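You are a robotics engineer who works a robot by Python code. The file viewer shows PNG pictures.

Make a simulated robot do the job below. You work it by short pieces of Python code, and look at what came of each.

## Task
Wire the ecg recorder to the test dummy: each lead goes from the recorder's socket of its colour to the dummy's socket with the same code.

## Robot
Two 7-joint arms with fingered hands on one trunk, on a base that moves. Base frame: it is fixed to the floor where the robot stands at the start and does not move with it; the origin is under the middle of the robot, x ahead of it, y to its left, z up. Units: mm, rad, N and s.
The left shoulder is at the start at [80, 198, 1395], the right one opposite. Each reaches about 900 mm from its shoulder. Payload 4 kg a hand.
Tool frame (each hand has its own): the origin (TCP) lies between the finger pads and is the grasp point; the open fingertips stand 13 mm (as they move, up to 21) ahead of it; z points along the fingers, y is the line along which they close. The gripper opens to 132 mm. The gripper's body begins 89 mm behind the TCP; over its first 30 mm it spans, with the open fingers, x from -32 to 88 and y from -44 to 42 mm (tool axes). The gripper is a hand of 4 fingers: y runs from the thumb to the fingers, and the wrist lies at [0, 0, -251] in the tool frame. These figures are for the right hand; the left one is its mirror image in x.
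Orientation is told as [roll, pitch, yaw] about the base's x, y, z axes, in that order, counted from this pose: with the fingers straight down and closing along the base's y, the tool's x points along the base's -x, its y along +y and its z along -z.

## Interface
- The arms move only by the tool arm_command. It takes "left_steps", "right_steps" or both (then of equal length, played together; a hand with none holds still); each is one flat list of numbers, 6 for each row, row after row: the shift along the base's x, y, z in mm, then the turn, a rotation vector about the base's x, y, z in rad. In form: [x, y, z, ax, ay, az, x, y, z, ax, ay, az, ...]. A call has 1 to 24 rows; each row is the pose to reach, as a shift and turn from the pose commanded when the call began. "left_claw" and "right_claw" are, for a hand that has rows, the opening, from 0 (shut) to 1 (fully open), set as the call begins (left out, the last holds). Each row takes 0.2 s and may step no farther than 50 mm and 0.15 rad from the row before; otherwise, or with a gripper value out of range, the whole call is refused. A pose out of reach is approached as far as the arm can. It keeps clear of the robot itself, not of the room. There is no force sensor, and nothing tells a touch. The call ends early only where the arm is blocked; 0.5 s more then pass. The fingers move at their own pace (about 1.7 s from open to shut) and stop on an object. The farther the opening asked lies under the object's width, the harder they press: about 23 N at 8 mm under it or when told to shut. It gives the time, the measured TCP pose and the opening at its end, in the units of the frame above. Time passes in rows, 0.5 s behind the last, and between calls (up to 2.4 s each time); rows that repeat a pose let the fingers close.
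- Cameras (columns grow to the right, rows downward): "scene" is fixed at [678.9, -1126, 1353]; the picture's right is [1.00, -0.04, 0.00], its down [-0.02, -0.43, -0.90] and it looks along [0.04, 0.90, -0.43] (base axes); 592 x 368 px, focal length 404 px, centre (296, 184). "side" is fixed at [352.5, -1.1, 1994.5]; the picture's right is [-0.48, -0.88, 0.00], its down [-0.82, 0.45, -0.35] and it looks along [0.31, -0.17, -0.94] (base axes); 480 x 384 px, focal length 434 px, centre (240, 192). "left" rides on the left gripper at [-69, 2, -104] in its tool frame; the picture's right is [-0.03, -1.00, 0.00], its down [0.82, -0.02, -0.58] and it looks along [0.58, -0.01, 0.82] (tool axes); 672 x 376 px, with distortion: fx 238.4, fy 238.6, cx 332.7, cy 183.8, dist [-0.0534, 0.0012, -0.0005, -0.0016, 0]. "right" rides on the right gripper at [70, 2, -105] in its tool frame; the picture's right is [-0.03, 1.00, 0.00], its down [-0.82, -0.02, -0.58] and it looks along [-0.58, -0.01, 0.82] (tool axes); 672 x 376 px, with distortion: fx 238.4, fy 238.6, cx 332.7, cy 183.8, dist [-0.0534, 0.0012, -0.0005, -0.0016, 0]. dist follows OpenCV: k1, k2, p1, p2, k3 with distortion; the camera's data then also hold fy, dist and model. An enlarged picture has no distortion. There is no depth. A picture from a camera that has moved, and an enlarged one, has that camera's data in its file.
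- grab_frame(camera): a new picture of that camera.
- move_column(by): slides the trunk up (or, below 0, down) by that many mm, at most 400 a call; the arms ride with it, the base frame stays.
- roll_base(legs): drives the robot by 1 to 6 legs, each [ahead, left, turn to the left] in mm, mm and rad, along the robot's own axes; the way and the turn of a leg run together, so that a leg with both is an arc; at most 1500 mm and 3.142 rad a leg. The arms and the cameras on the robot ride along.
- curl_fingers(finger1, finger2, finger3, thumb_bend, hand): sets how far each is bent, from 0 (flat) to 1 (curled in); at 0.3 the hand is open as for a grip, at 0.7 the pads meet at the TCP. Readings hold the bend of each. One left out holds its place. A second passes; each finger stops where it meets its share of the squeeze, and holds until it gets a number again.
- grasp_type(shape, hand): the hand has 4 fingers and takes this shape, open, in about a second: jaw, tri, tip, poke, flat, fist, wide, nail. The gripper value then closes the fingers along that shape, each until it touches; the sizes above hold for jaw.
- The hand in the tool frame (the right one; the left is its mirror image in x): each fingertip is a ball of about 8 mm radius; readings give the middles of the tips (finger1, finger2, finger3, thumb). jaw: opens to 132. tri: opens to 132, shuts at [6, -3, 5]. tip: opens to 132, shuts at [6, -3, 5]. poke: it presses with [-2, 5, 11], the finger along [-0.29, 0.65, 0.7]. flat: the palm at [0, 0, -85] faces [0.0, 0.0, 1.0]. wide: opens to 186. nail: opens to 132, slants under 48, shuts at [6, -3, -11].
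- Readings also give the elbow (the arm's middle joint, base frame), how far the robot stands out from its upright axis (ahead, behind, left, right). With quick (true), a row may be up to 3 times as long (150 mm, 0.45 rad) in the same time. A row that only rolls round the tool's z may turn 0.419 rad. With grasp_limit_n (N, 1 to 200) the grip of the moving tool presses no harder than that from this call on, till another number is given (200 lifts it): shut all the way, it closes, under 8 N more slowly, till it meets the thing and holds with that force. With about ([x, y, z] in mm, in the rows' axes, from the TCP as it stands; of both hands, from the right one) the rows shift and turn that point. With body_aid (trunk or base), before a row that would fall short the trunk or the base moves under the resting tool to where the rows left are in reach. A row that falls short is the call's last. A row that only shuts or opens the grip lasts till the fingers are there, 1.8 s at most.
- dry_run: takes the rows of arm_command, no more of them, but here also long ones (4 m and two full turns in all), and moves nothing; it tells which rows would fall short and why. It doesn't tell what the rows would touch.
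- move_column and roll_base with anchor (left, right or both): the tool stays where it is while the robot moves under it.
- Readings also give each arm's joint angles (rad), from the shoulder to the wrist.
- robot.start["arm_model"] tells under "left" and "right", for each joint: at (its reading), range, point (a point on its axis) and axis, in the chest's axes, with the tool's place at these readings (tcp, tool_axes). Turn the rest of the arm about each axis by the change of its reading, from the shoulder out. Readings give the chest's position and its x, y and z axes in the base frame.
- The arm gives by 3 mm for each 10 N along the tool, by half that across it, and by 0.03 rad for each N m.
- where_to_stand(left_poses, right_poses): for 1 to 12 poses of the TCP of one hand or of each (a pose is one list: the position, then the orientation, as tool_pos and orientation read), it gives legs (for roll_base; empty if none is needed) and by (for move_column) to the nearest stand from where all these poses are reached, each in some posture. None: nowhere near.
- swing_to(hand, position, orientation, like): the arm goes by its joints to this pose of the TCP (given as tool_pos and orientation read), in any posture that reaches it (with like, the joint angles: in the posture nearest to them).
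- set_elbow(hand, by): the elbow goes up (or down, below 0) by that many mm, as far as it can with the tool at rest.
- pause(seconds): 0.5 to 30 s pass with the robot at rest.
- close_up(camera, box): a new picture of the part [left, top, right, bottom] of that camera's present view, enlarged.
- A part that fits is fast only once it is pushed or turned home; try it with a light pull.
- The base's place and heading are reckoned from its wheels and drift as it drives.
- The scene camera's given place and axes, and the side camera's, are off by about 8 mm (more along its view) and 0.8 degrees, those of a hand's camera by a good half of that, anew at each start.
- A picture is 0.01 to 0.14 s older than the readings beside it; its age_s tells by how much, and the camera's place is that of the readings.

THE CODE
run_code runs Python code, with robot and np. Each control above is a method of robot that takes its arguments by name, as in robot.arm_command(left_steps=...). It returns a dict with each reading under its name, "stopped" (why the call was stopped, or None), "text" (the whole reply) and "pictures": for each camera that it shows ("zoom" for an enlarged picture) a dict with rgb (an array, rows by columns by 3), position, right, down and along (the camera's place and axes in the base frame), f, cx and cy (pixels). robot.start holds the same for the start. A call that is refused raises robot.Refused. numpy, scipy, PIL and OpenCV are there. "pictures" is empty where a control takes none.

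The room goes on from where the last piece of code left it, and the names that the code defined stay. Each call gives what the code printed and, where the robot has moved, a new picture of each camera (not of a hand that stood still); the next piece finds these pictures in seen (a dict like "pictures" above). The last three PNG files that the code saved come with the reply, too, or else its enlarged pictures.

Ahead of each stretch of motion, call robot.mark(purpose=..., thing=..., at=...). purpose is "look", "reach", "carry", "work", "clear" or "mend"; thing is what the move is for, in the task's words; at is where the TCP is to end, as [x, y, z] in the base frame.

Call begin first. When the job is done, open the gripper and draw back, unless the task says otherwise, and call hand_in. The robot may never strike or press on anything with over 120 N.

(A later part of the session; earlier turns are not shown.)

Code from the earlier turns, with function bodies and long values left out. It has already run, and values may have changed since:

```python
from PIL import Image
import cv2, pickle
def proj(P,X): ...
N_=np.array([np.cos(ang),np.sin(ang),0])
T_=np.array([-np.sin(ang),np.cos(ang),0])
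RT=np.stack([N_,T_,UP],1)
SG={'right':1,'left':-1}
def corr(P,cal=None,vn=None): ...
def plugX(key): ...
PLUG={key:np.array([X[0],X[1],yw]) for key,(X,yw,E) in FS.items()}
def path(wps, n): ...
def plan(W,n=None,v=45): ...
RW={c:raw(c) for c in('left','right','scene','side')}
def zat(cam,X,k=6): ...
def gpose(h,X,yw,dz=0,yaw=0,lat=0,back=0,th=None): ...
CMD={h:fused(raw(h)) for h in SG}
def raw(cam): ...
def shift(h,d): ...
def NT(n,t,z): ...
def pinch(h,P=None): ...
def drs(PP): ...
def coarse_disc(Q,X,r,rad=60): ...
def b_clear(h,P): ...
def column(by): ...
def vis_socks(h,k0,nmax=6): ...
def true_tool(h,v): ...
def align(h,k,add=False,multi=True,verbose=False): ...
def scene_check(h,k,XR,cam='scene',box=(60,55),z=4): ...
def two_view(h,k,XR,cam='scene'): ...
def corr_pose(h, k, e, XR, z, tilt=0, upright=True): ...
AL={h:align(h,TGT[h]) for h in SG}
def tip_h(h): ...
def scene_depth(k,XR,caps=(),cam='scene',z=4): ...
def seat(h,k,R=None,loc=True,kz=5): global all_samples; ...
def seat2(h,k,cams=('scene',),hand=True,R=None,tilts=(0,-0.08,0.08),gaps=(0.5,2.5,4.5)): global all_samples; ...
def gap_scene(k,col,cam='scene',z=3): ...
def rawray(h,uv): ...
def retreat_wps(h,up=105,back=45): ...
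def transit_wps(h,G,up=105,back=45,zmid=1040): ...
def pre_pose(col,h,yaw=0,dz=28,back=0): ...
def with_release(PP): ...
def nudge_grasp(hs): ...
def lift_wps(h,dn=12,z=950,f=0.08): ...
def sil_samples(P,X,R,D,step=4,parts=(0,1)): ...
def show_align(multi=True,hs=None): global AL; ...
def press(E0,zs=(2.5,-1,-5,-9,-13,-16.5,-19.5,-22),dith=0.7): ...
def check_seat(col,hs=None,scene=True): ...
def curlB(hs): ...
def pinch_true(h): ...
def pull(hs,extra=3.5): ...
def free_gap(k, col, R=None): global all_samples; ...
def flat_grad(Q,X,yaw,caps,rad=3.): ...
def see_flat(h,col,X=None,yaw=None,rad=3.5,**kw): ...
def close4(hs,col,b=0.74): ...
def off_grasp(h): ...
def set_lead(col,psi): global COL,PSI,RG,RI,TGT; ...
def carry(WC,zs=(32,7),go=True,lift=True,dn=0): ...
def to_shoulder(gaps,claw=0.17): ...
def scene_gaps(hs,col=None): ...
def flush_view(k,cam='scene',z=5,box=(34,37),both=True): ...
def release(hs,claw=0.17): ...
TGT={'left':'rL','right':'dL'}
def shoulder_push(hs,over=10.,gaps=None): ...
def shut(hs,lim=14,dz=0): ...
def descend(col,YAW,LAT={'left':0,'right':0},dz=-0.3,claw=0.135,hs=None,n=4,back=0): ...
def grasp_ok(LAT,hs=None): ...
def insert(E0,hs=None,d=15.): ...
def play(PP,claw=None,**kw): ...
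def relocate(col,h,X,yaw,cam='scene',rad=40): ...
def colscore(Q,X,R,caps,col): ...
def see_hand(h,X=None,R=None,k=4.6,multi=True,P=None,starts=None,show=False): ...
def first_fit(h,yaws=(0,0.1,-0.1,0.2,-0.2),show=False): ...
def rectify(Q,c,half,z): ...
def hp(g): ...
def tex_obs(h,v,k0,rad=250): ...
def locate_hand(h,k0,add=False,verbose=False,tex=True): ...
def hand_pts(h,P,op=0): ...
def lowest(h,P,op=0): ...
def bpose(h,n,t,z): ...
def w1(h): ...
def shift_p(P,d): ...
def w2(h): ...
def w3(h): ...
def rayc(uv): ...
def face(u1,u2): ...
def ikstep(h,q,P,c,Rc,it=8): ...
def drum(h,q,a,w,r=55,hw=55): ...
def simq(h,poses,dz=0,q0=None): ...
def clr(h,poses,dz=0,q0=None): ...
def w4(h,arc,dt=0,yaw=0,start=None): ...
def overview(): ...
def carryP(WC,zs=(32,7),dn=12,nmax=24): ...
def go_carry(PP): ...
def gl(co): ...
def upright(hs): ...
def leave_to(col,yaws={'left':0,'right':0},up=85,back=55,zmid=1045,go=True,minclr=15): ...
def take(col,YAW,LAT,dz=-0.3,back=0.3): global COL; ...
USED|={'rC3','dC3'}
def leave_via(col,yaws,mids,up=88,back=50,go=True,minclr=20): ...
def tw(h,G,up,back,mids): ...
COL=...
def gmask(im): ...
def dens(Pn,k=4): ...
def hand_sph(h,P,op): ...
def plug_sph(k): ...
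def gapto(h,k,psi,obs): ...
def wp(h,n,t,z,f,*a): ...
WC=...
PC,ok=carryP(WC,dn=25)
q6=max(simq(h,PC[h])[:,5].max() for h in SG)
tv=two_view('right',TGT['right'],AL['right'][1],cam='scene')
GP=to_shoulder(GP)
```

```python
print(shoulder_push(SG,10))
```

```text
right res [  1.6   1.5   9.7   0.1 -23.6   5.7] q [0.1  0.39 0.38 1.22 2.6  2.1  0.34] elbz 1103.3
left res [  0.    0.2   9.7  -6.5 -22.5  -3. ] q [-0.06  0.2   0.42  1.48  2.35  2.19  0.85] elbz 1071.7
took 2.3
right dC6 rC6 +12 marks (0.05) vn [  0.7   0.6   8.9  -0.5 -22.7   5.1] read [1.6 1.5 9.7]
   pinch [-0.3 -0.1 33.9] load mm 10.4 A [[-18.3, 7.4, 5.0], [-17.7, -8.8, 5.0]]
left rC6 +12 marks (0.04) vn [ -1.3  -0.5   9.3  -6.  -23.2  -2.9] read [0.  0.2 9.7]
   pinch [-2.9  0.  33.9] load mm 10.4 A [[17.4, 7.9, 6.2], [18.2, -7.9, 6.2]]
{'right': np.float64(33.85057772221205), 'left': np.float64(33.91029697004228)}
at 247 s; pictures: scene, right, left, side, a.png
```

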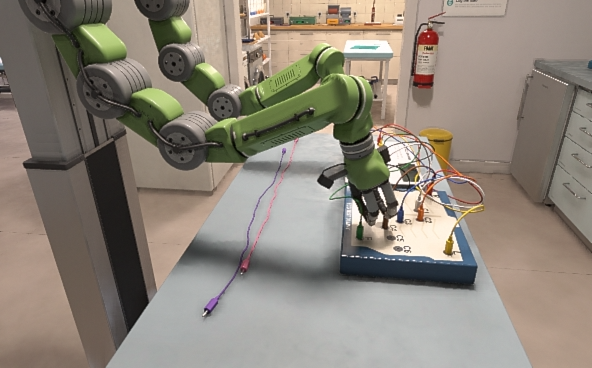

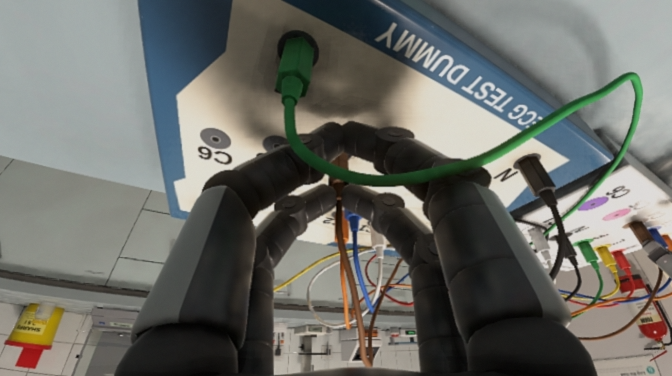

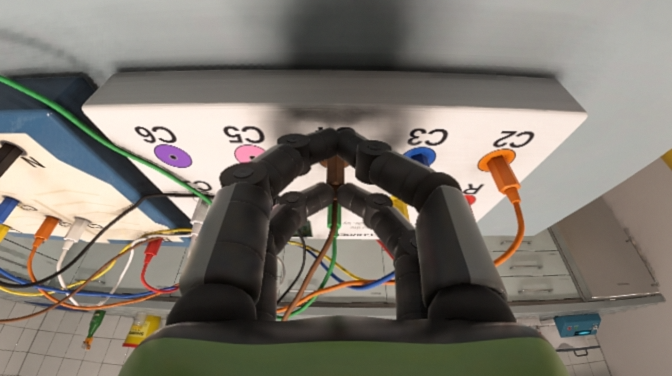

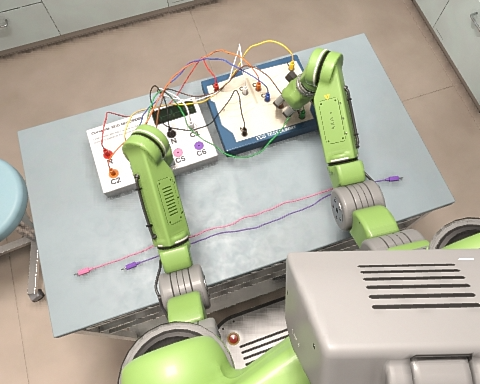

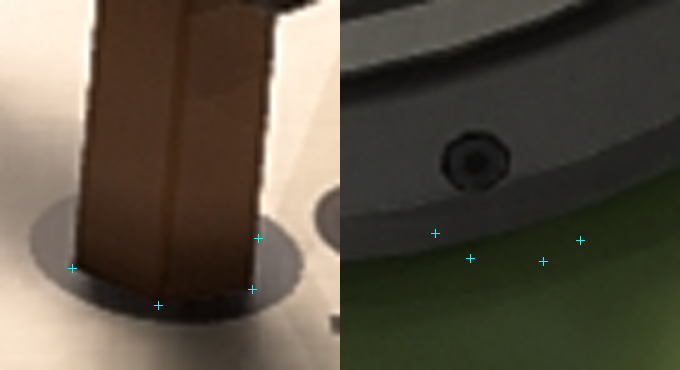

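```python
USED|={'rC4','dC4'}
def finish_lead():
    hb=pull(SG,2.5)
    v1=np.hstack([flush_view(TGT[h]) for h in SG])
    if min(hb.values())>0.4:
        release(SG); v1=np.vstack([v1,np.hstack([flush_view(TGT[h]) for h in SG])]); Image.fromarray(v1).save('b.png')
        return check_seat(COL,list(SG),scene=False)
    Image.fromarray(v1).save('b.png')
print(finish_lead())
```

```text
right res [ 2.1  0.7 -2.8  0.1 -1.3  2.6] q [0.1  0.38 0.4  1.22 2.57 2.15 0.32] elbz 1101.3
left res [-1.1  0.8 -2.4 -1.9  1.1 -3.6] q [-0.06  0.19  0.44  1.48  2.32  2.25  0.82] elbz 1072.7
right dC6 rC6 +13 marks (0.04) vn [ 0.8  0.6 -2.9  0.8 -2.5  3.3] read [ 2.1  0.7 -2.8]
   arm held back by 1.4 pinch z 34.6
left rC6 +12 marks (0.03) vn [-1.4 -0.1 -2.2 -2.3 -0.4 -3.5] read [-1.1  0.8 -2.4]
   arm held back by 1.1 pinch z 34.9
right open 22.5
left open 22.1
right dC4 rC6 +11 marks (0.12) vn [ 0.6  0.1 -1.5 -0.9 -2.7  3. ] read [ 1.1  0.8 -1. ]
   SEAT dC4 gap 0.01 tilt [0.009, 0.008] inl 125 144 [(0.0, 125), (-0.2, 106), (1.1, 68), (1.9, 62), (4.7, 45)] pinch (n,t,z) [-0.8 -0.9 34.2]
   tips [13.9 26.  26.4 14.7]
left rC4 rC6 +14 marks (0.03) vn [-1.5 -0.4  0.4 -1.3 -3.  -2.6] read [-0.9  0.2  0.2]
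   SEAT rC4 gap 0.11 tilt [0.002, -0.002] inl 148 161 [(0.1, 148), (0.1, 148), (2.3, 96), (2.8, 93), (5.3, 68)] pinch (n,t,z) [-3.1 -0.2 35.8]
   tips [16.2 27.8 27.8 17.4]
{'right': np.float64(0.00921195117643947), 'left': np.float64(0.10994108776958456)}
at 249 s; pictures: scene, right, left, side, b.png, a.png
```

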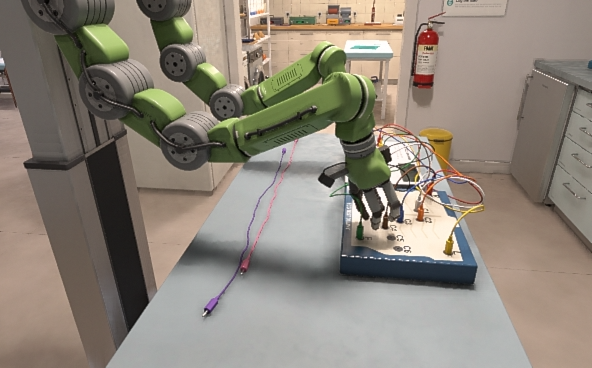

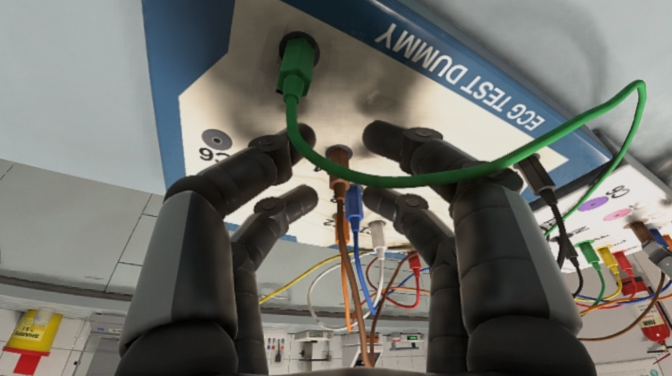

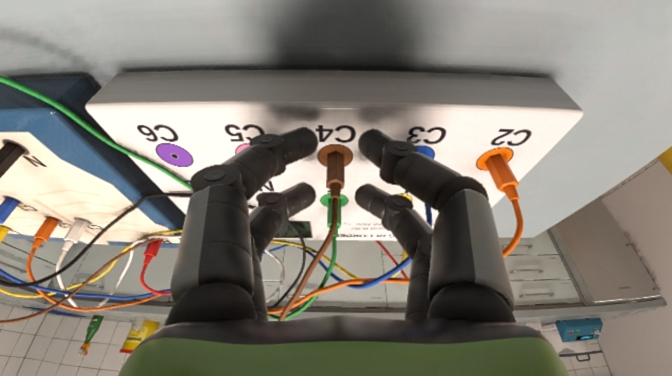

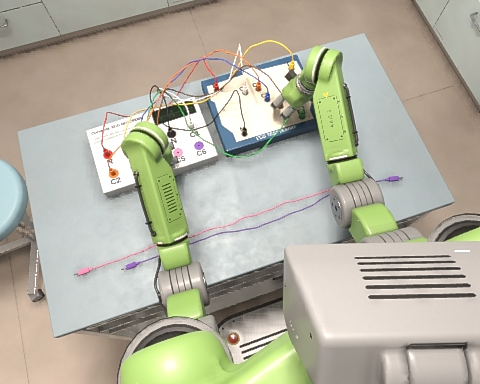

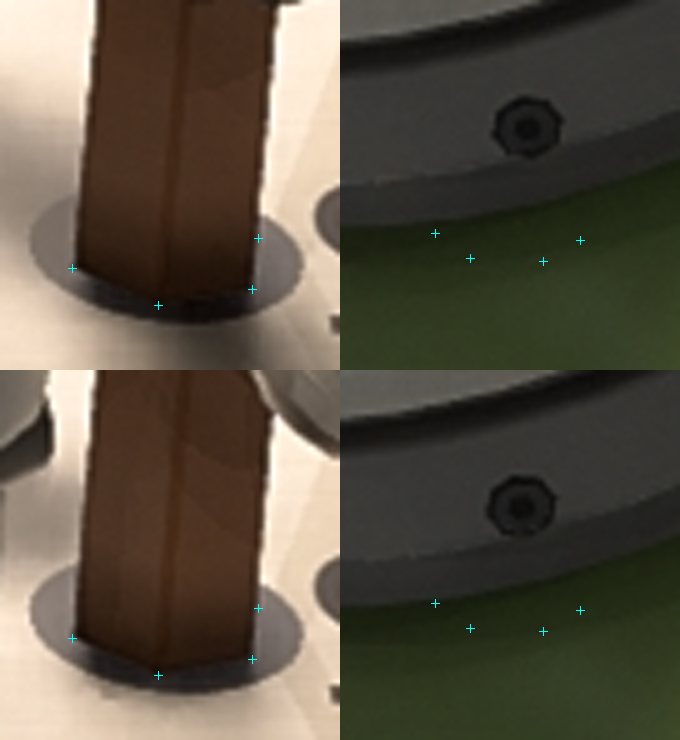

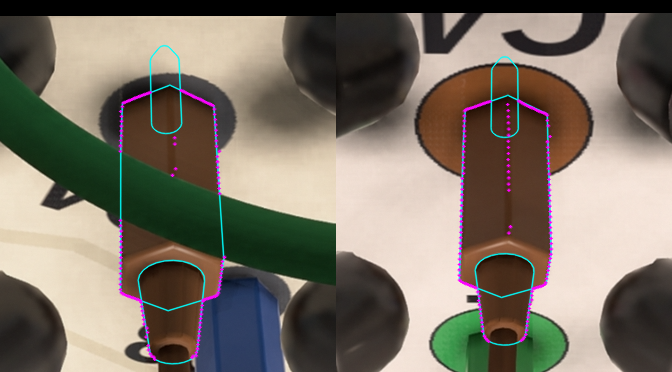

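```python
ims=[]
for col_ in ('pink','purple'):
    for h,cam_ in (('right','scene'),('left','side')):
        X_=plugX((col_,h))[0]; ims.append(cv2.resize(relocate(col_,h,X_,PLUG[col_,h][2],cam=cam_),(280,280)))
Image.fromarray(np.hstack(ims)).save('a.png')
def topview(cam,n0,t0,half=80,z=883,k=4,res=0.4):
    RW[cam]=raw(cam); Q=corr(zat(cam,NT(n0,t0,z),k)); g=np.arange(half,-half,-res)
    Wd=NT(0,0,z)+(n0+g[:,None,None])*N_+(t0+g[None,:,None])*T_; uv=proj(Q,Wd).astype(np.float32)-0.5
    im=cv2.remap(Q['rgb'],uv[...,0],uv[...,1],cv2.INTER_LINEAR)
    for v_ in range(int(np.ceil((n0-half)/20))*20,int(n0+half),20):
        y_=int((n0+half-v_)/res); cv2.line(im,(0,y_),(12,y_),(255,255,0)); cv2.putText(im,str(v_),(14,y_+4),0,0.35,(255,255,0))
    for v_ in range(int(np.ceil((t0-half)/20))*20,int(t0+half),20):
        x_=int((t0+half-v_)/res); cv2.line(im,(x_,0),(x_,10),(255,255,0)); cv2.putText(im,str(v_),(x_-12,22),0,0.35,(255,255,0))
    return im
Image.fromarray(np.hstack([topview('scene',655,-370),topview('scene',640,-480),topview('side',660,320)])).save('b.png')
```

```text
pink right [ 664.8 -386.4  886.5] -0.2 64 0.28
pink left [669.7 383.6 886.4] 0.2 73 0.24
purple right [ 631.9 -499.8  886.6] -12.4 95 0.27
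purple left [642.6 266.2 886.4] 2.8 67 0.28
at 249 s; pictures: a.png, b.png
```

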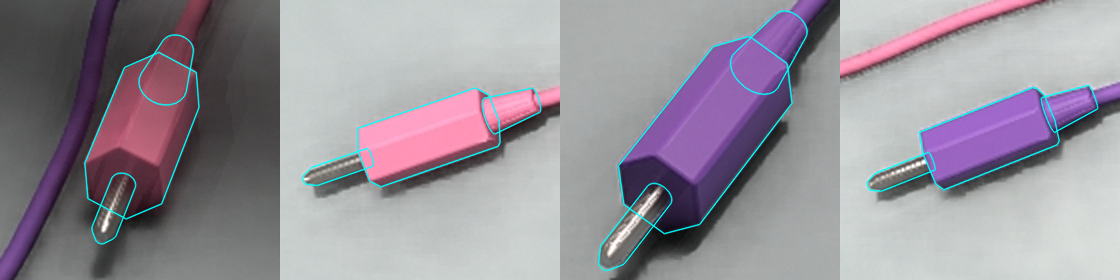

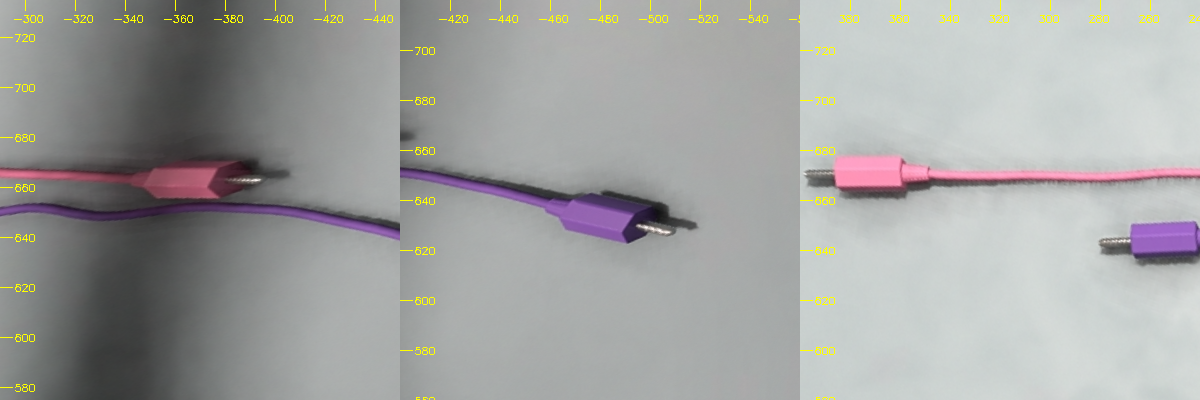

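```python
def retreat_wps(h,up=105,back=45):
    L=CMD[h][1][:,0]*SG[h]*[1,1,0]; L/=np.linalg.norm(L)
    if STRAIGHT.get(h): return [shift(h,[0,0,30]),shift(h,np.array([0,0,72])+L*4),shift(h,np.array([0,0,up+10])+L*back*0.8)]
    return [shift(h,[0,0,30]+L*5),shift(h,np.array([0,0,up])+L*back)]
STRAIGHT={'right':True}
YAW={'left':0,'right':0}
MID={'left':[(790,0.45,1025,0.3,0.2),(735,0.85,980,0.72,0.12),(678,1,945,0.97,0.02)],'right':[(815,0.45,1048,0.3,0.26),(745,0.85,990,0.72,0.18),(675,1,945,0.97,0.02)]}
G={h:pre_pose('pink',h,0) for h in SG}; PP=plan({h:tw(h,G[h],88,50,MID[h]) for h in G}); q6=max(simq(h,PP[h])[:,5].max() for h in SG)
print([(pinch('right',P)@RT).round().tolist() for P in PP['right'][:6]])
if leave_via('pink',YAW,MID,go=q6<2.8,minclr=20):
    COL='pink'; SEE={h:see_flat(h,'pink') for h in SG}
    Image.fromarray(np.hstack([SEE[h][2] for h in SG])).save('a.png')
    Image.fromarray(np.hstack([flush_view(k) for k in ('dC4','rC4','dF','dC3')])).save('b.png')
```

```text
[[931.0, -268.0, 989.0], [929.0, -268.0, 1021.0], [916.0, -275.0, 1047.0], [889.0, -288.0, 1058.0], [868.0, -297.0, 1056.0], [848.0, -306.0, 1054.0]]
21 ['every row is in reach']
right [159, 160, 155, 138, 119, 100, 82, 67, 58, 53, 50, 48, 48, 49, 51, 53, 57, 61, 63, 65, 68] q6 2.68 q3 1.18
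left [119, 108, 91, 80, 70, 61, 55, 51, 48, 47, 46, 44, 42, 40, 37, 32, 27, 23, 22, 23, 25] q6 2.77 q3 1.18
right res [ 0.5  1.6 -0.7 -3.6 -1.3  0.9] q [-0.4  -0.47  1.05  0.87  1.    2.45 -0.7 ] elbz 1084.4
left res [-0.3  0.3 -0.8 -2.   1.   2.5] q [-0.04 -0.53  0.97  1.04  1.25  1.95 -0.54] elbz 1070.3
right pink d [-0.3 -1.1  0.1] zsize 0.2 yaw -0.6 240 0.59 pinch in plug [-22.9  -0.4  29.3]
left pink d [2.  0.4 0.3] zsize 1.2 yaw 0.1 207 0.25 pinch in plug [-22.9   1.5  28.8]
at 254 s; pictures: scene, right, left, side, a.png, b.png
```

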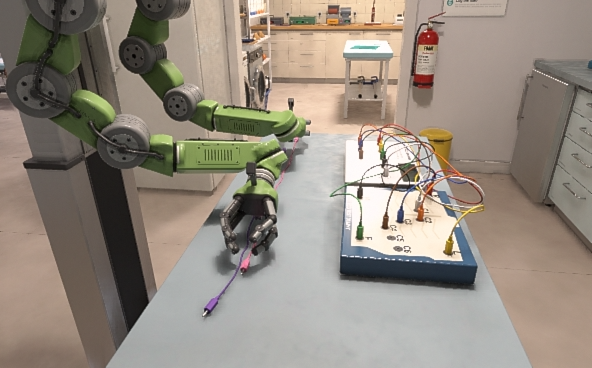

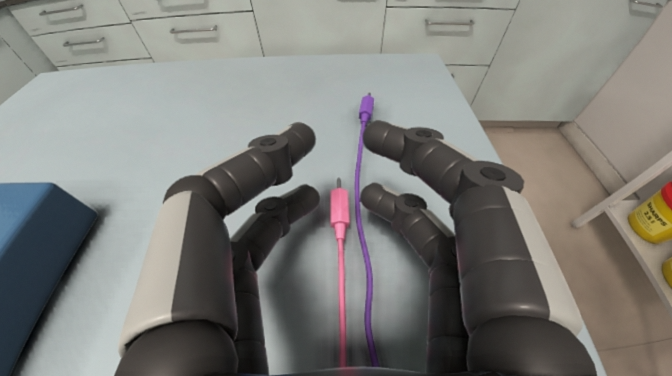

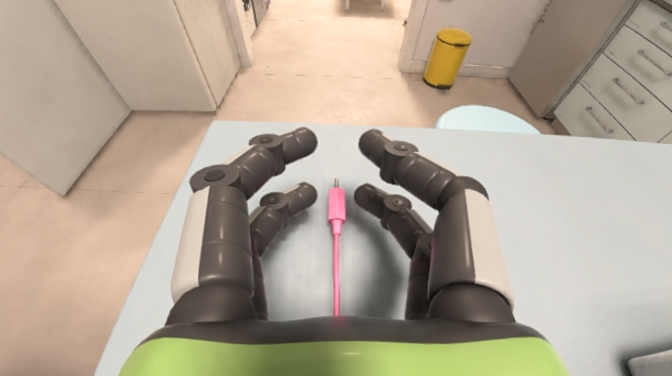

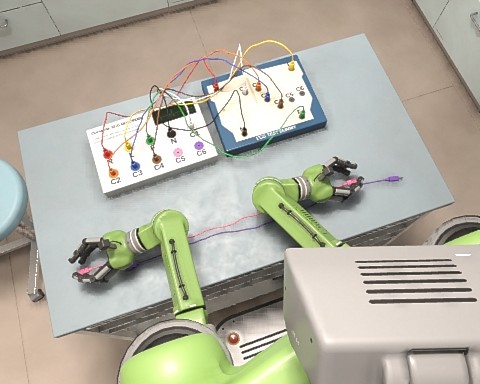

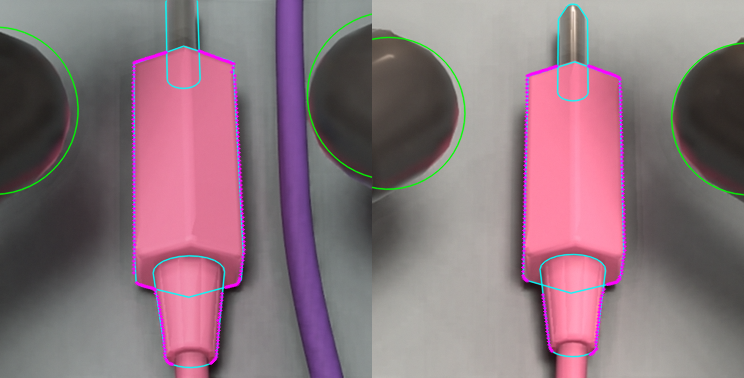

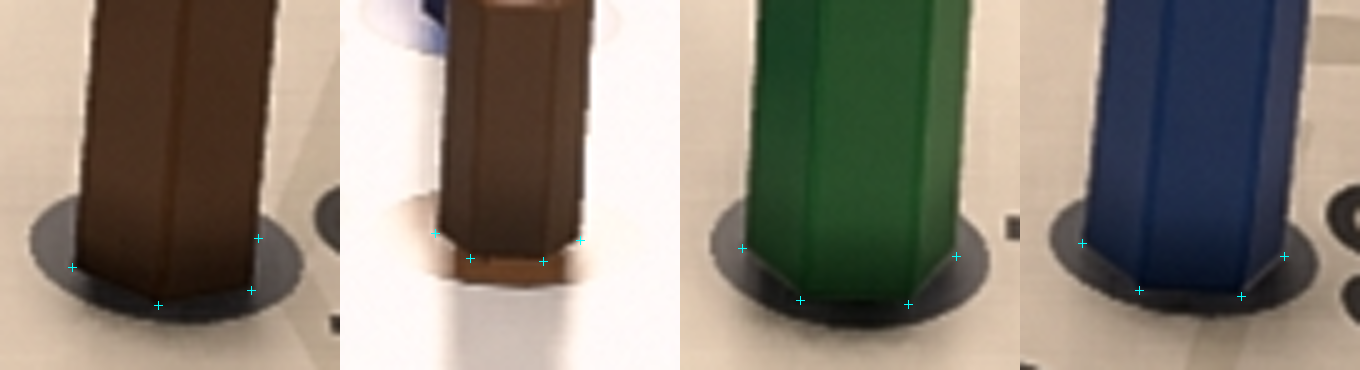

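```python
XR,ywR=SEE['right'][:2]
gr=lambda dz,lat: gpose('right',XR,ywR,dz=dz,yaw=0,lat=lat,back=0.3)
PR=[gr(18,0),gr(9,0),gr(5.5,1),gr(5,7),gr(5,15),gr(5,22),gr(3.5,19),gr(-0.3,17)]
GL=gpose('left',*SEE['left'][:2],dz=-0.3,yaw=0,lat=0.3,back=0.3); PL=path([CMD['left'],GL],len(PR))
PP={'right':PR,'left':PL}; d=drs(PP); print(d)
if 'every row' in d[0]:
    robot.mark(purpose='reach',thing='pink lead',at=PR[-1][0].round().tolist())
    play(PP,claw={h:0.135 for h in SG})
    SEE['right']=see_flat('right','pink',XR+17*N_,ywR); print(off_grasp('right'))
    SEE['left']=see_flat('left','pink',*SEE['left'][:2]); print(off_grasp('left'))
    Image.fromarray(np.hstack([SEE[h][2] for h in SG])).save('a.png')
```

```text
['every row is in reach']
right res [ 0.5  0.3 -1.3 -1.7 -1.9  3.2] q [-0.37 -0.33  0.92  0.8   1.08  2.37 -0.58] elbz 1073.2
left res [-0.5  0.6  0.1 -2.8  0.3 -0.4] q [-0.04 -0.48  0.9   0.99  1.28  1.91 -0.46] elbz 1068.9
right pink d [ 2.1  1.  -0. ] zsize -0.0 yaw 1.5 252 0.84 pinch in plug [-21.6  -0.7   0.6]
[ 0.1  -1.32 -0.2 ]
left pink d [-1.1 -0.7  0.2] zsize 0.9 yaw 0.3 217 0.18 pinch in plug [-21.8  -0.8   1.7]
[ 0.36 -1.25 -0.1 ]
at 255 s; pictures: scene, right, left, side, a.png
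```

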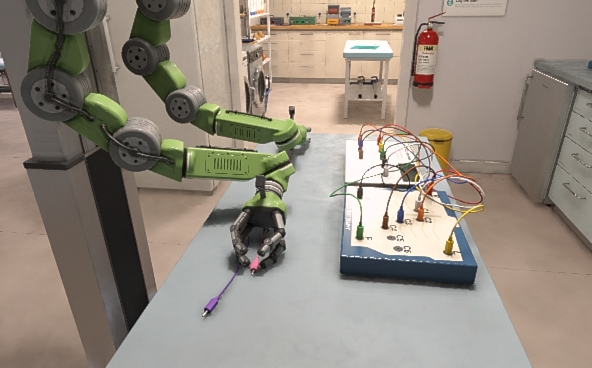

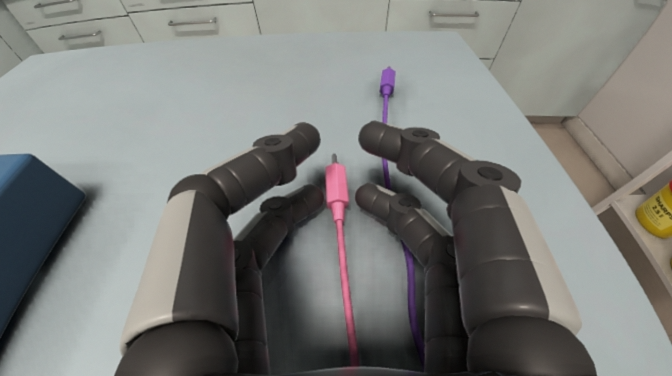

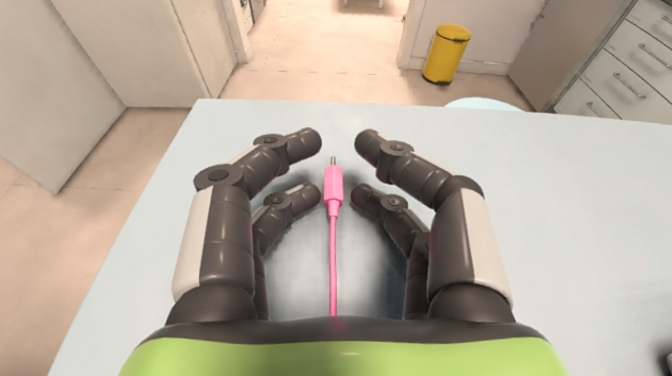

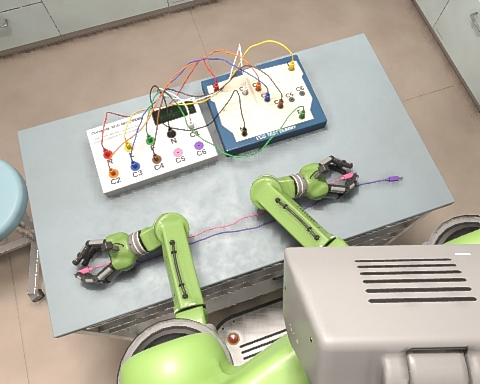

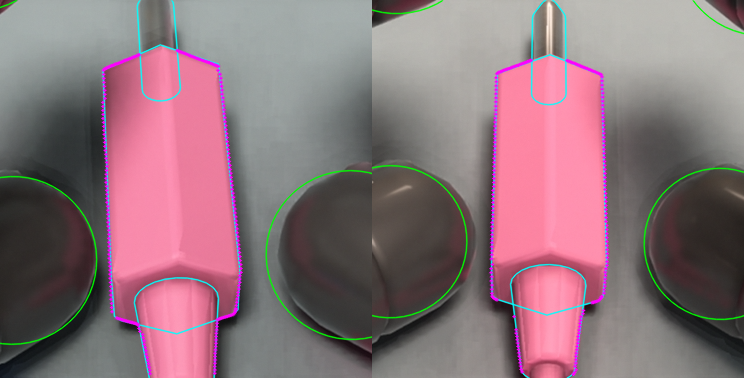

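```python
shut(SG); Image.fromarray(np.hstack([first_fit(h) for h in SG])).save('b.png')
Av,Bv=overview()
```

```text
right res [ 0.5  0.6 -1.4 -0.6 -1.5  4.2] q [-0.38 -0.33  0.92  0.8   1.08  2.37 -0.59] elbz 1073.2
left res [-0.6  0.7  0.  -2.4  1.  -0.7] q [-0.04 -0.48  0.9   1.    1.28  1.9  -0.46] elbz 1068.9
right [[18.5, 5.9, 7.5], [-18.0, 13.7, 4.2], [-17.7, -12.7, 4.2], [17.8, -3.9, 7.2]]
left [[-18.2, 7.7, 5.1], [18.5, 12.7, 4.7], [17.5, -10.4, 3.9], [-17.6, -3.5, 5.3]]
right inl 150/189 along -21.7 ecc 0.8 theta 73.2 side -2.4 roll 4 tip [-8.35 -1.05 38.55]
left inl 120/144 along -21.0 ecc 1.5 theta 72.4 side -1.5 roll -3 tip [ 8.82  0.46 38.09]
at 257 s; pictures: scene, right, left, side, b.png, a.png
```

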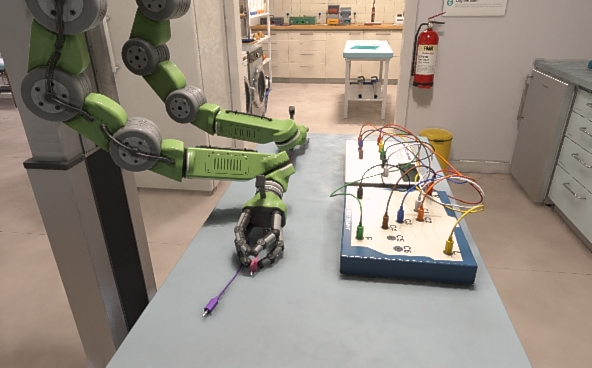

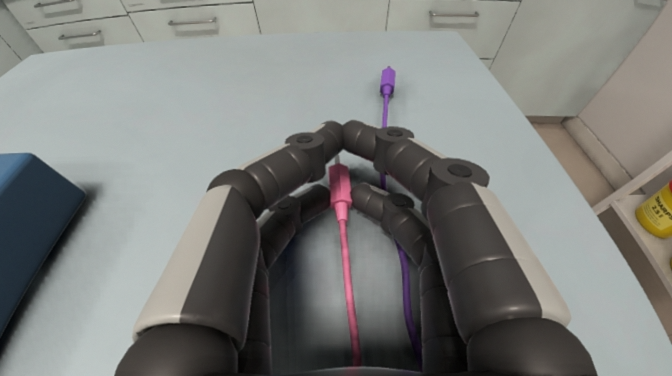

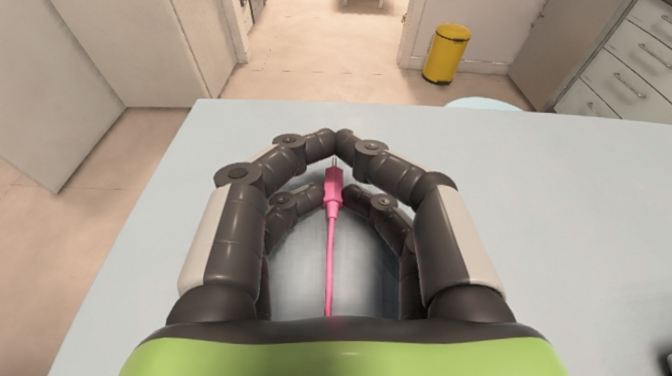

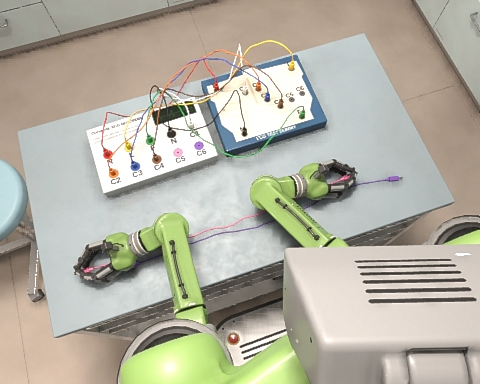

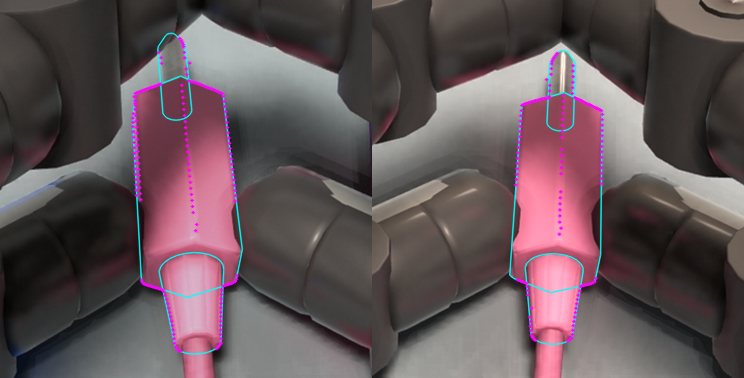

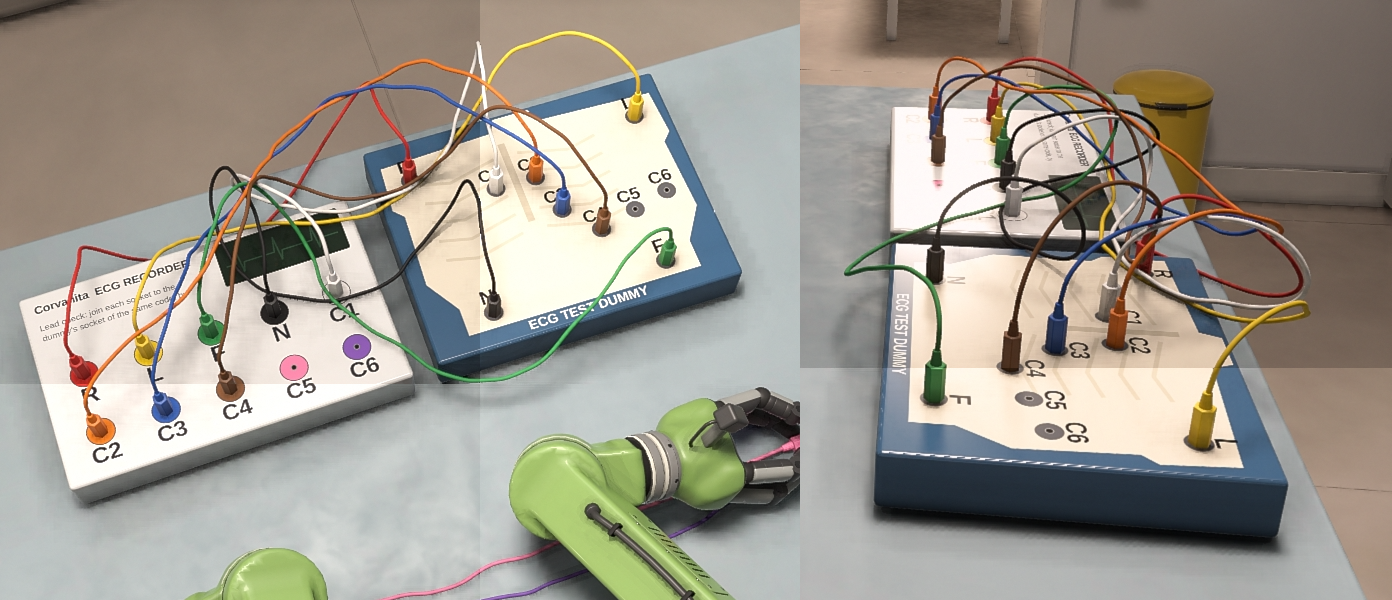

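```python
set_lead('pink',{'left':0.,'right':1.22})
WC={'left':[(800,310,1040,.4,0.18),(915,235,1118,.85,0.2),(990,150,1135,1,0.1),(908,58,1085,1,0.12)],'right':[(805,-365,1045,.4,0.2),(920,-350,1115,.85,0.2),(1000,-330,1130,1,0.1),(955,-308,1075,1,0.08)]}
PC,ok=carryP(WC,dn=15)
Q_={h:simq(h,PC[h]) for h in SG}; q6=max(Q_[h][:,5].max() for h in SG); print(q6,Q_['right'].max(0).round(2),Q_['right'].min(0).round(2))
if ok and q6<2.8 and go_carry(PC): show_align()
```

```text
sep [722, 717, 710, 704, 699, 694, 689, 684, 677, 668, 659, 650, 640, 629, 616, 601, 583, 554, 515, 480, 451, 423, 395, 369, 365, 362, 360, 359, 359]
right clr [65, 64, 62, 58, 54, 50, 49, 53, 61, 71, 84, 98] q end [ 0.23  0.82  0.25  0.69  2.68  2.18 -0.6 ]
left clr [26, 25, 25, 29, 35, 44, 55, 67, 79, 91, 102, 112] q end [-0.18  0.3   0.31  1.51  2.29  2.28  0.91]
29 ['every row is in reach']
2.70378720449778 [ 0.25  1.25  1.24  0.99  2.68  2.63 -0.6 ] [-0.37 -0.41  0.16  0.47  1.05  2.18 -1.04]
left res [-0.4  0.6 -0.3 -3.5 -2.7  2.3] q [-0.17  0.22  0.44  1.44  2.31  2.24  0.94] elbz 1083.7
right res [ 1.2 -0.7 -2.5  1.5  1.  -2.8] q [ 0.23  0.79  0.26  0.7   2.68  2.19 -0.6 ] elbz 1185.1
right dC6 +4 marks (0.06) vn [ 1.3 -0.9 -2.5  0.8  0.4 -2.1] read [ 1.2 -0.7 -2.5]
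right inl 128/175 along -20.7 ecc -0.3 theta 72.9 side -1.6 roll 3 tip [-7.87 -1.04 38.1 ]
   TIP-SOCK (n,t,z) [ 1.26 -1.22  4.8 ] axis [-0.014, 0.001]
   B clear [1.5 0.6]
left  +16 marks (0.04) vn [-1.   0.3 -0.8 -3.2 -3.8  3.2] read [-0.4  0.6 -0.3]
left inl 112/144 along -21.1 ecc 1.1 theta 71.2 side -1.4 roll -3 tip [ 8.28  0.47 38.21]
   TIP-SOCK (n,t,z) [-1.39  0.11  6.05] axis [-0.016, -0.004]
   B clear [1.6 1.3]
at 265 s; pictures: scene, right, left, side, a.png
```

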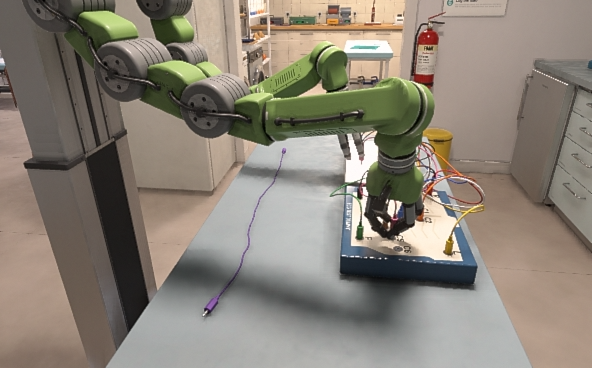

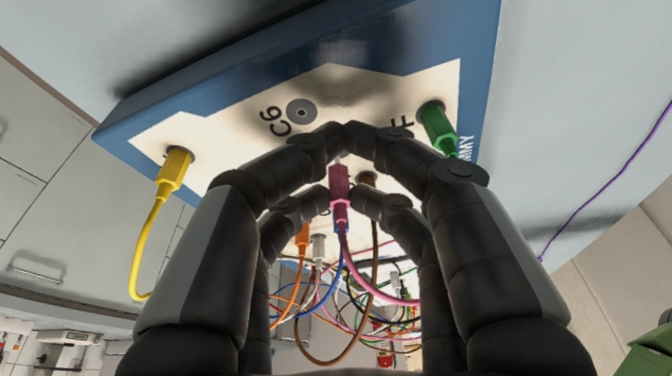

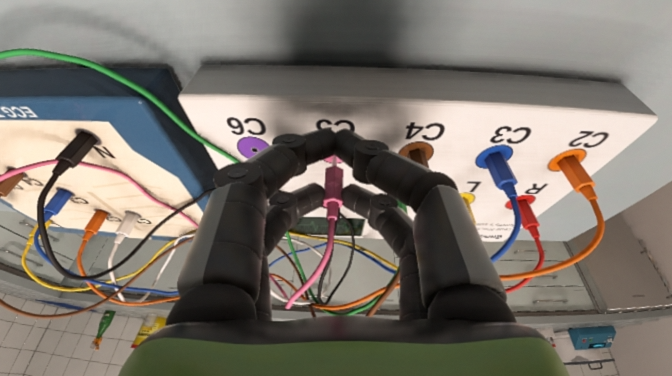

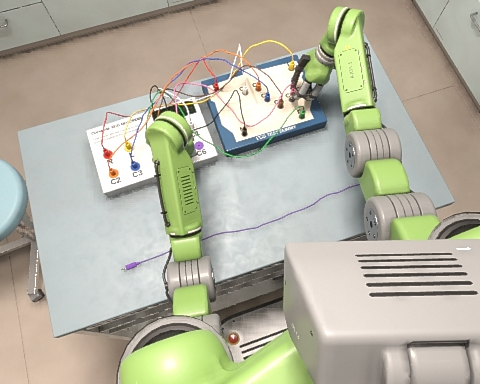

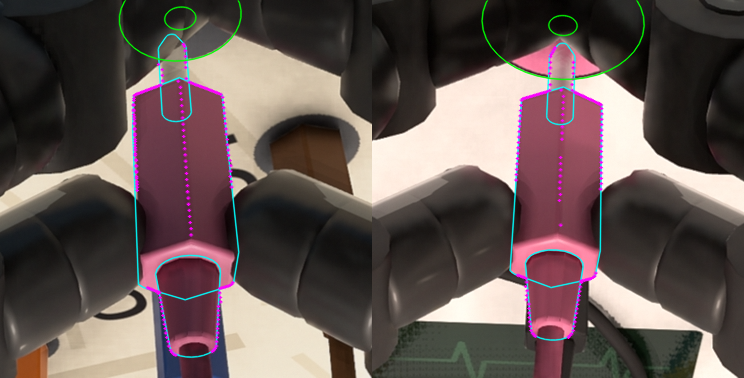

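```python
tv=two_view('right',TGT['right'],AL['right'][1],cam='scene'); Image.fromarray(tv[2]).save('b.png')
if np.linalg.norm((tv[0]-AL['right'][0])[:2])<1.0:
    GP,g1,g2=insert(AL); print(GP,g1,g2)
```

```text
2view right 21 TIP-SOCK [ 1.29 -1.02  4.67] axis [-0.017, 0.002] disc px [-0.    0.04]
right res [ 0.9 -0.5  4.1  7.7 -7.7 -1.3] q [ 0.23  0.77  0.24  0.72  2.72  2.12 -0.58] elbz 1176.3
left res [-0.2  0.6  4.4 -5.6 -6.8  2. ] q [-0.18  0.21  0.4   1.45  2.37  2.14  1.  ] elbz 1077.5
right  +3 marks (0.03) vn [ 0.9 -0.8  3.3  7.9 -7.2 -2. ] read [ 0.9 -0.5  4.1]
   gap about 6.2 load 5.8 B [5.8 5.1]
left  +11 marks (0.01) vn [-1.1 -0.2  4.8 -5.  -8.   3.2] read [-0.2  0.6  4.4]
   gap about 5.9 load 5.6 B [5.5 5.2]
right  +3 marks (0.03) vn [ 0.9 -0.8  3.3  7.9 -7.2 -2. ] read [ 0.9 -0.5  4.1]
   SEAT dC5 gap 5.73 tilt [0.006, -0.022] inl 137 152 [(-0.7, 78), (2.8, 97), (3.9, 104), (5.7, 137), (5.7, 137)] pinch (n,t,z) [-0.7  0.4 25.6]
   tips [ 5.8 17.8 17.5  5.1]
left  +11 marks (0.01) vn [-1.1 -0.2  4.8 -5.  -8.   3.2] read [-0.2  0.6  4.4]
   SEAT rC5 gap 5.87 tilt [-0.002, 0.017] inl 120 140 [(-0.8, 83), (2.0, 97), (3.2, 102), (5.9, 120), (5.9, 118)] pinch (n,t,z) [-1.6 -0.2 25.9]
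   tips [ 5.5 18.  17.8  5.2]
{'right': np.float64(5.728771272161794), 'left': np.float64(5.870440885000335)} {'right': np.float64(6.1644190931607), 'left': np.float64(5.8729562821119545)} {'right': np.float64(5.728771272161794), 'left': np.float64(5.870440885000335)}
at 266 s; pictures: scene, right, left, side, b.png, a.png
```

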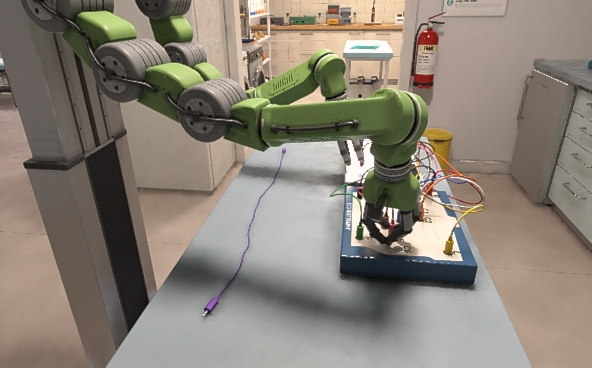

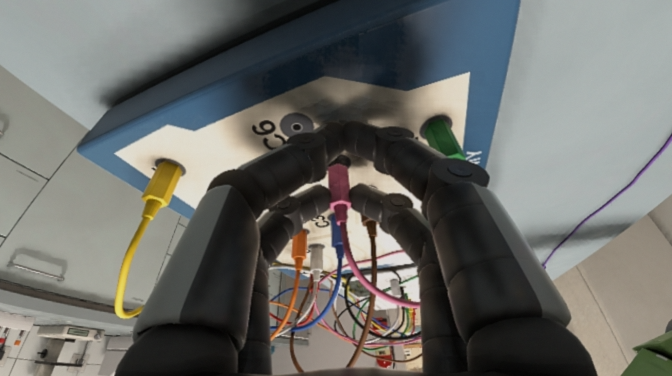

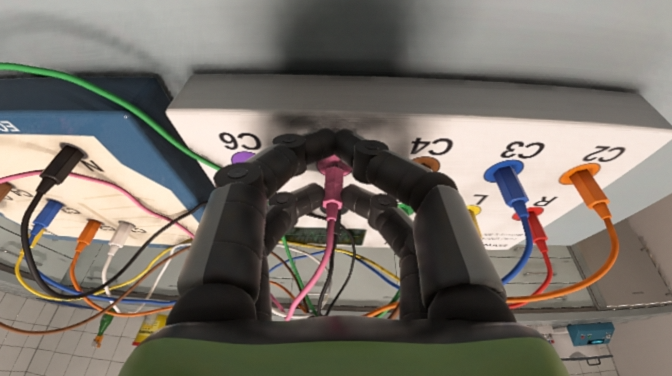

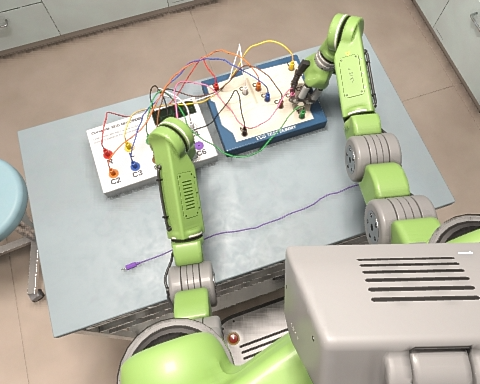

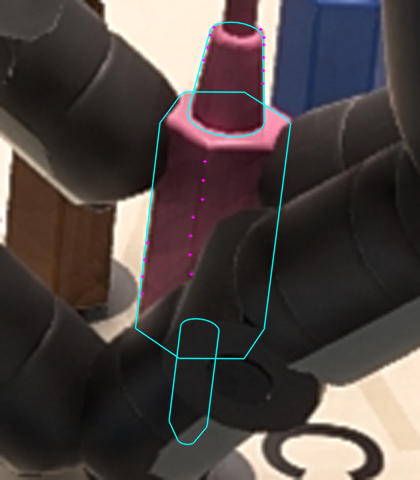

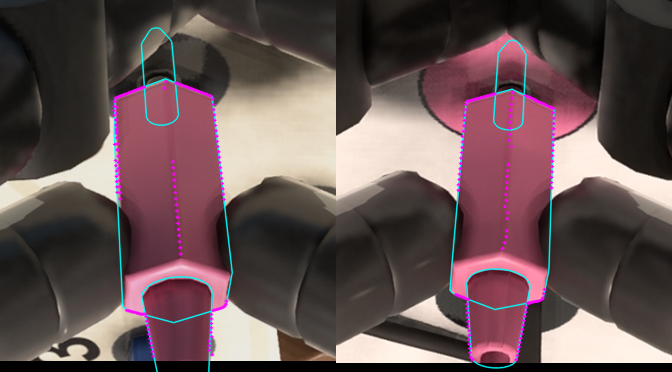

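```python
GP=to_shoulder(GP); print(GP)
```

```text
right res [ 0.8  0.8 -1.7  0.4  4.9  1.2] q [ 0.23  0.71  0.3   0.79  2.69  2.19 -0.59] elbz 1168.5
left res [-0.4 -0.4 -0.7 -0.5 -4.3  3. ] q [-0.19  0.23  0.44  1.43  2.28  2.22  0.96] elbz 1082.1
right dC5 dC6 +5 marks (0.16) vn [ 0.7  0.1 -1.6  1.3  4.5  1.6] read [ 0.8  0.8 -1.7]
   SEAT dC5 gap 5.3 tilt [-0.0, -0.024] inl 161 173 [(-1.6, 99), (3.1, 121), (5.2, 145), (5.3, 160), (5.3, 161)] pinch (n,t,z) [-0.7  0.7 40.3]
   tips [21.3 32.6 32.  20.2]
left rC5 +12 marks (0.04) vn [-0.8 -0.7 -0.5  0.2 -5.6  3.9] read [-0.4 -0.4 -0.7]
   SEAT rC5 gap 5.68 tilt [-0.007, -0.001] inl 154 198 [(-1.5, 106), (2.1, 116), (3.7, 129), (5.7, 154), (4.9, 124)] pinch (n,t,z) [ 0.5 -0.4 40.1]
   tips [21.  31.9 32.4 19.8]
{'right': np.float64(5.299931741155319), 'left': np.float64(5.683434685025873)}
at 269 s; pictures: scene, right, left, side, a.png
```

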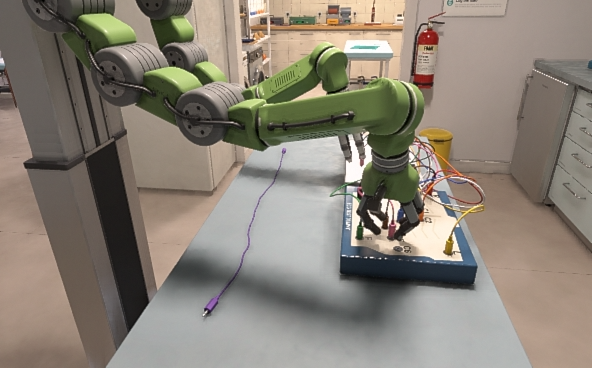

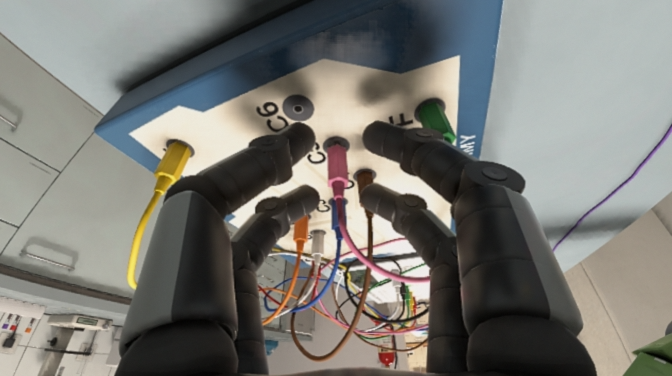

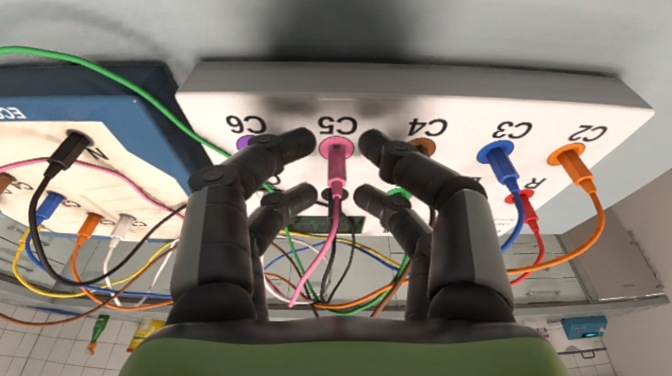

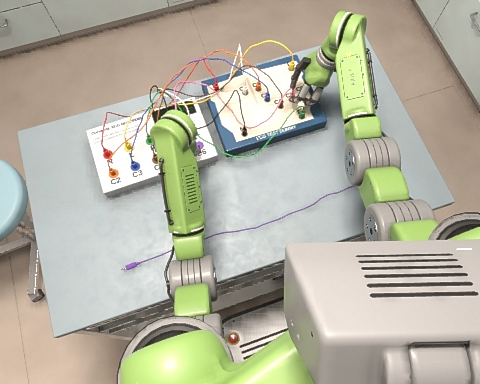

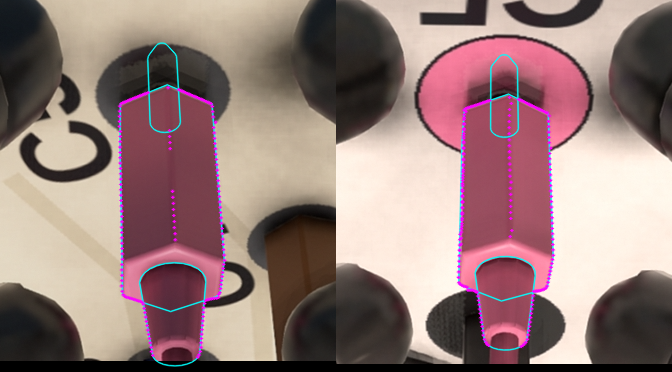

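```python
print(shoulder_push(SG,10))
```

```text
right res [ 1.2  0.7  4.1  3.8 -3.1  1.5] q [ 0.24  0.73  0.26  0.77  2.73  2.12 -0.57] elbz 1166.3
left res [ -1.3   0.6   6.2  -2.2 -17.1   0.8] q [-0.19  0.22  0.41  1.44  2.32  2.16  1.  ] elbz 1080.1
took 1.7
right  +3 marks (0.02) vn [ 1.   0.   3.8  4.4 -4.   2.6] read [1.2 0.7 4.1]
   pinch [ 0.  -0.6 28.7] load mm 5.4 A [[-18.6, 10.9, 4.7], [-17.8, -10.4, 3.4]]
left  +11 marks (0.03) vn [ -1.4  -0.6   6.3  -3.5 -18.1   1.1] read [-1.3  0.6  6.2]
   pinch [-0.9 -0.1 30.1] load mm 6.7 A [[18.1, 9.1, 3.9], [18.1, -11.2, 4.9]]
{'right': np.float64(28.65558118347394), 'left': np.float64(30.08926992635645)}
at 270 s; pictures: scene, right, left, side, a.png
```

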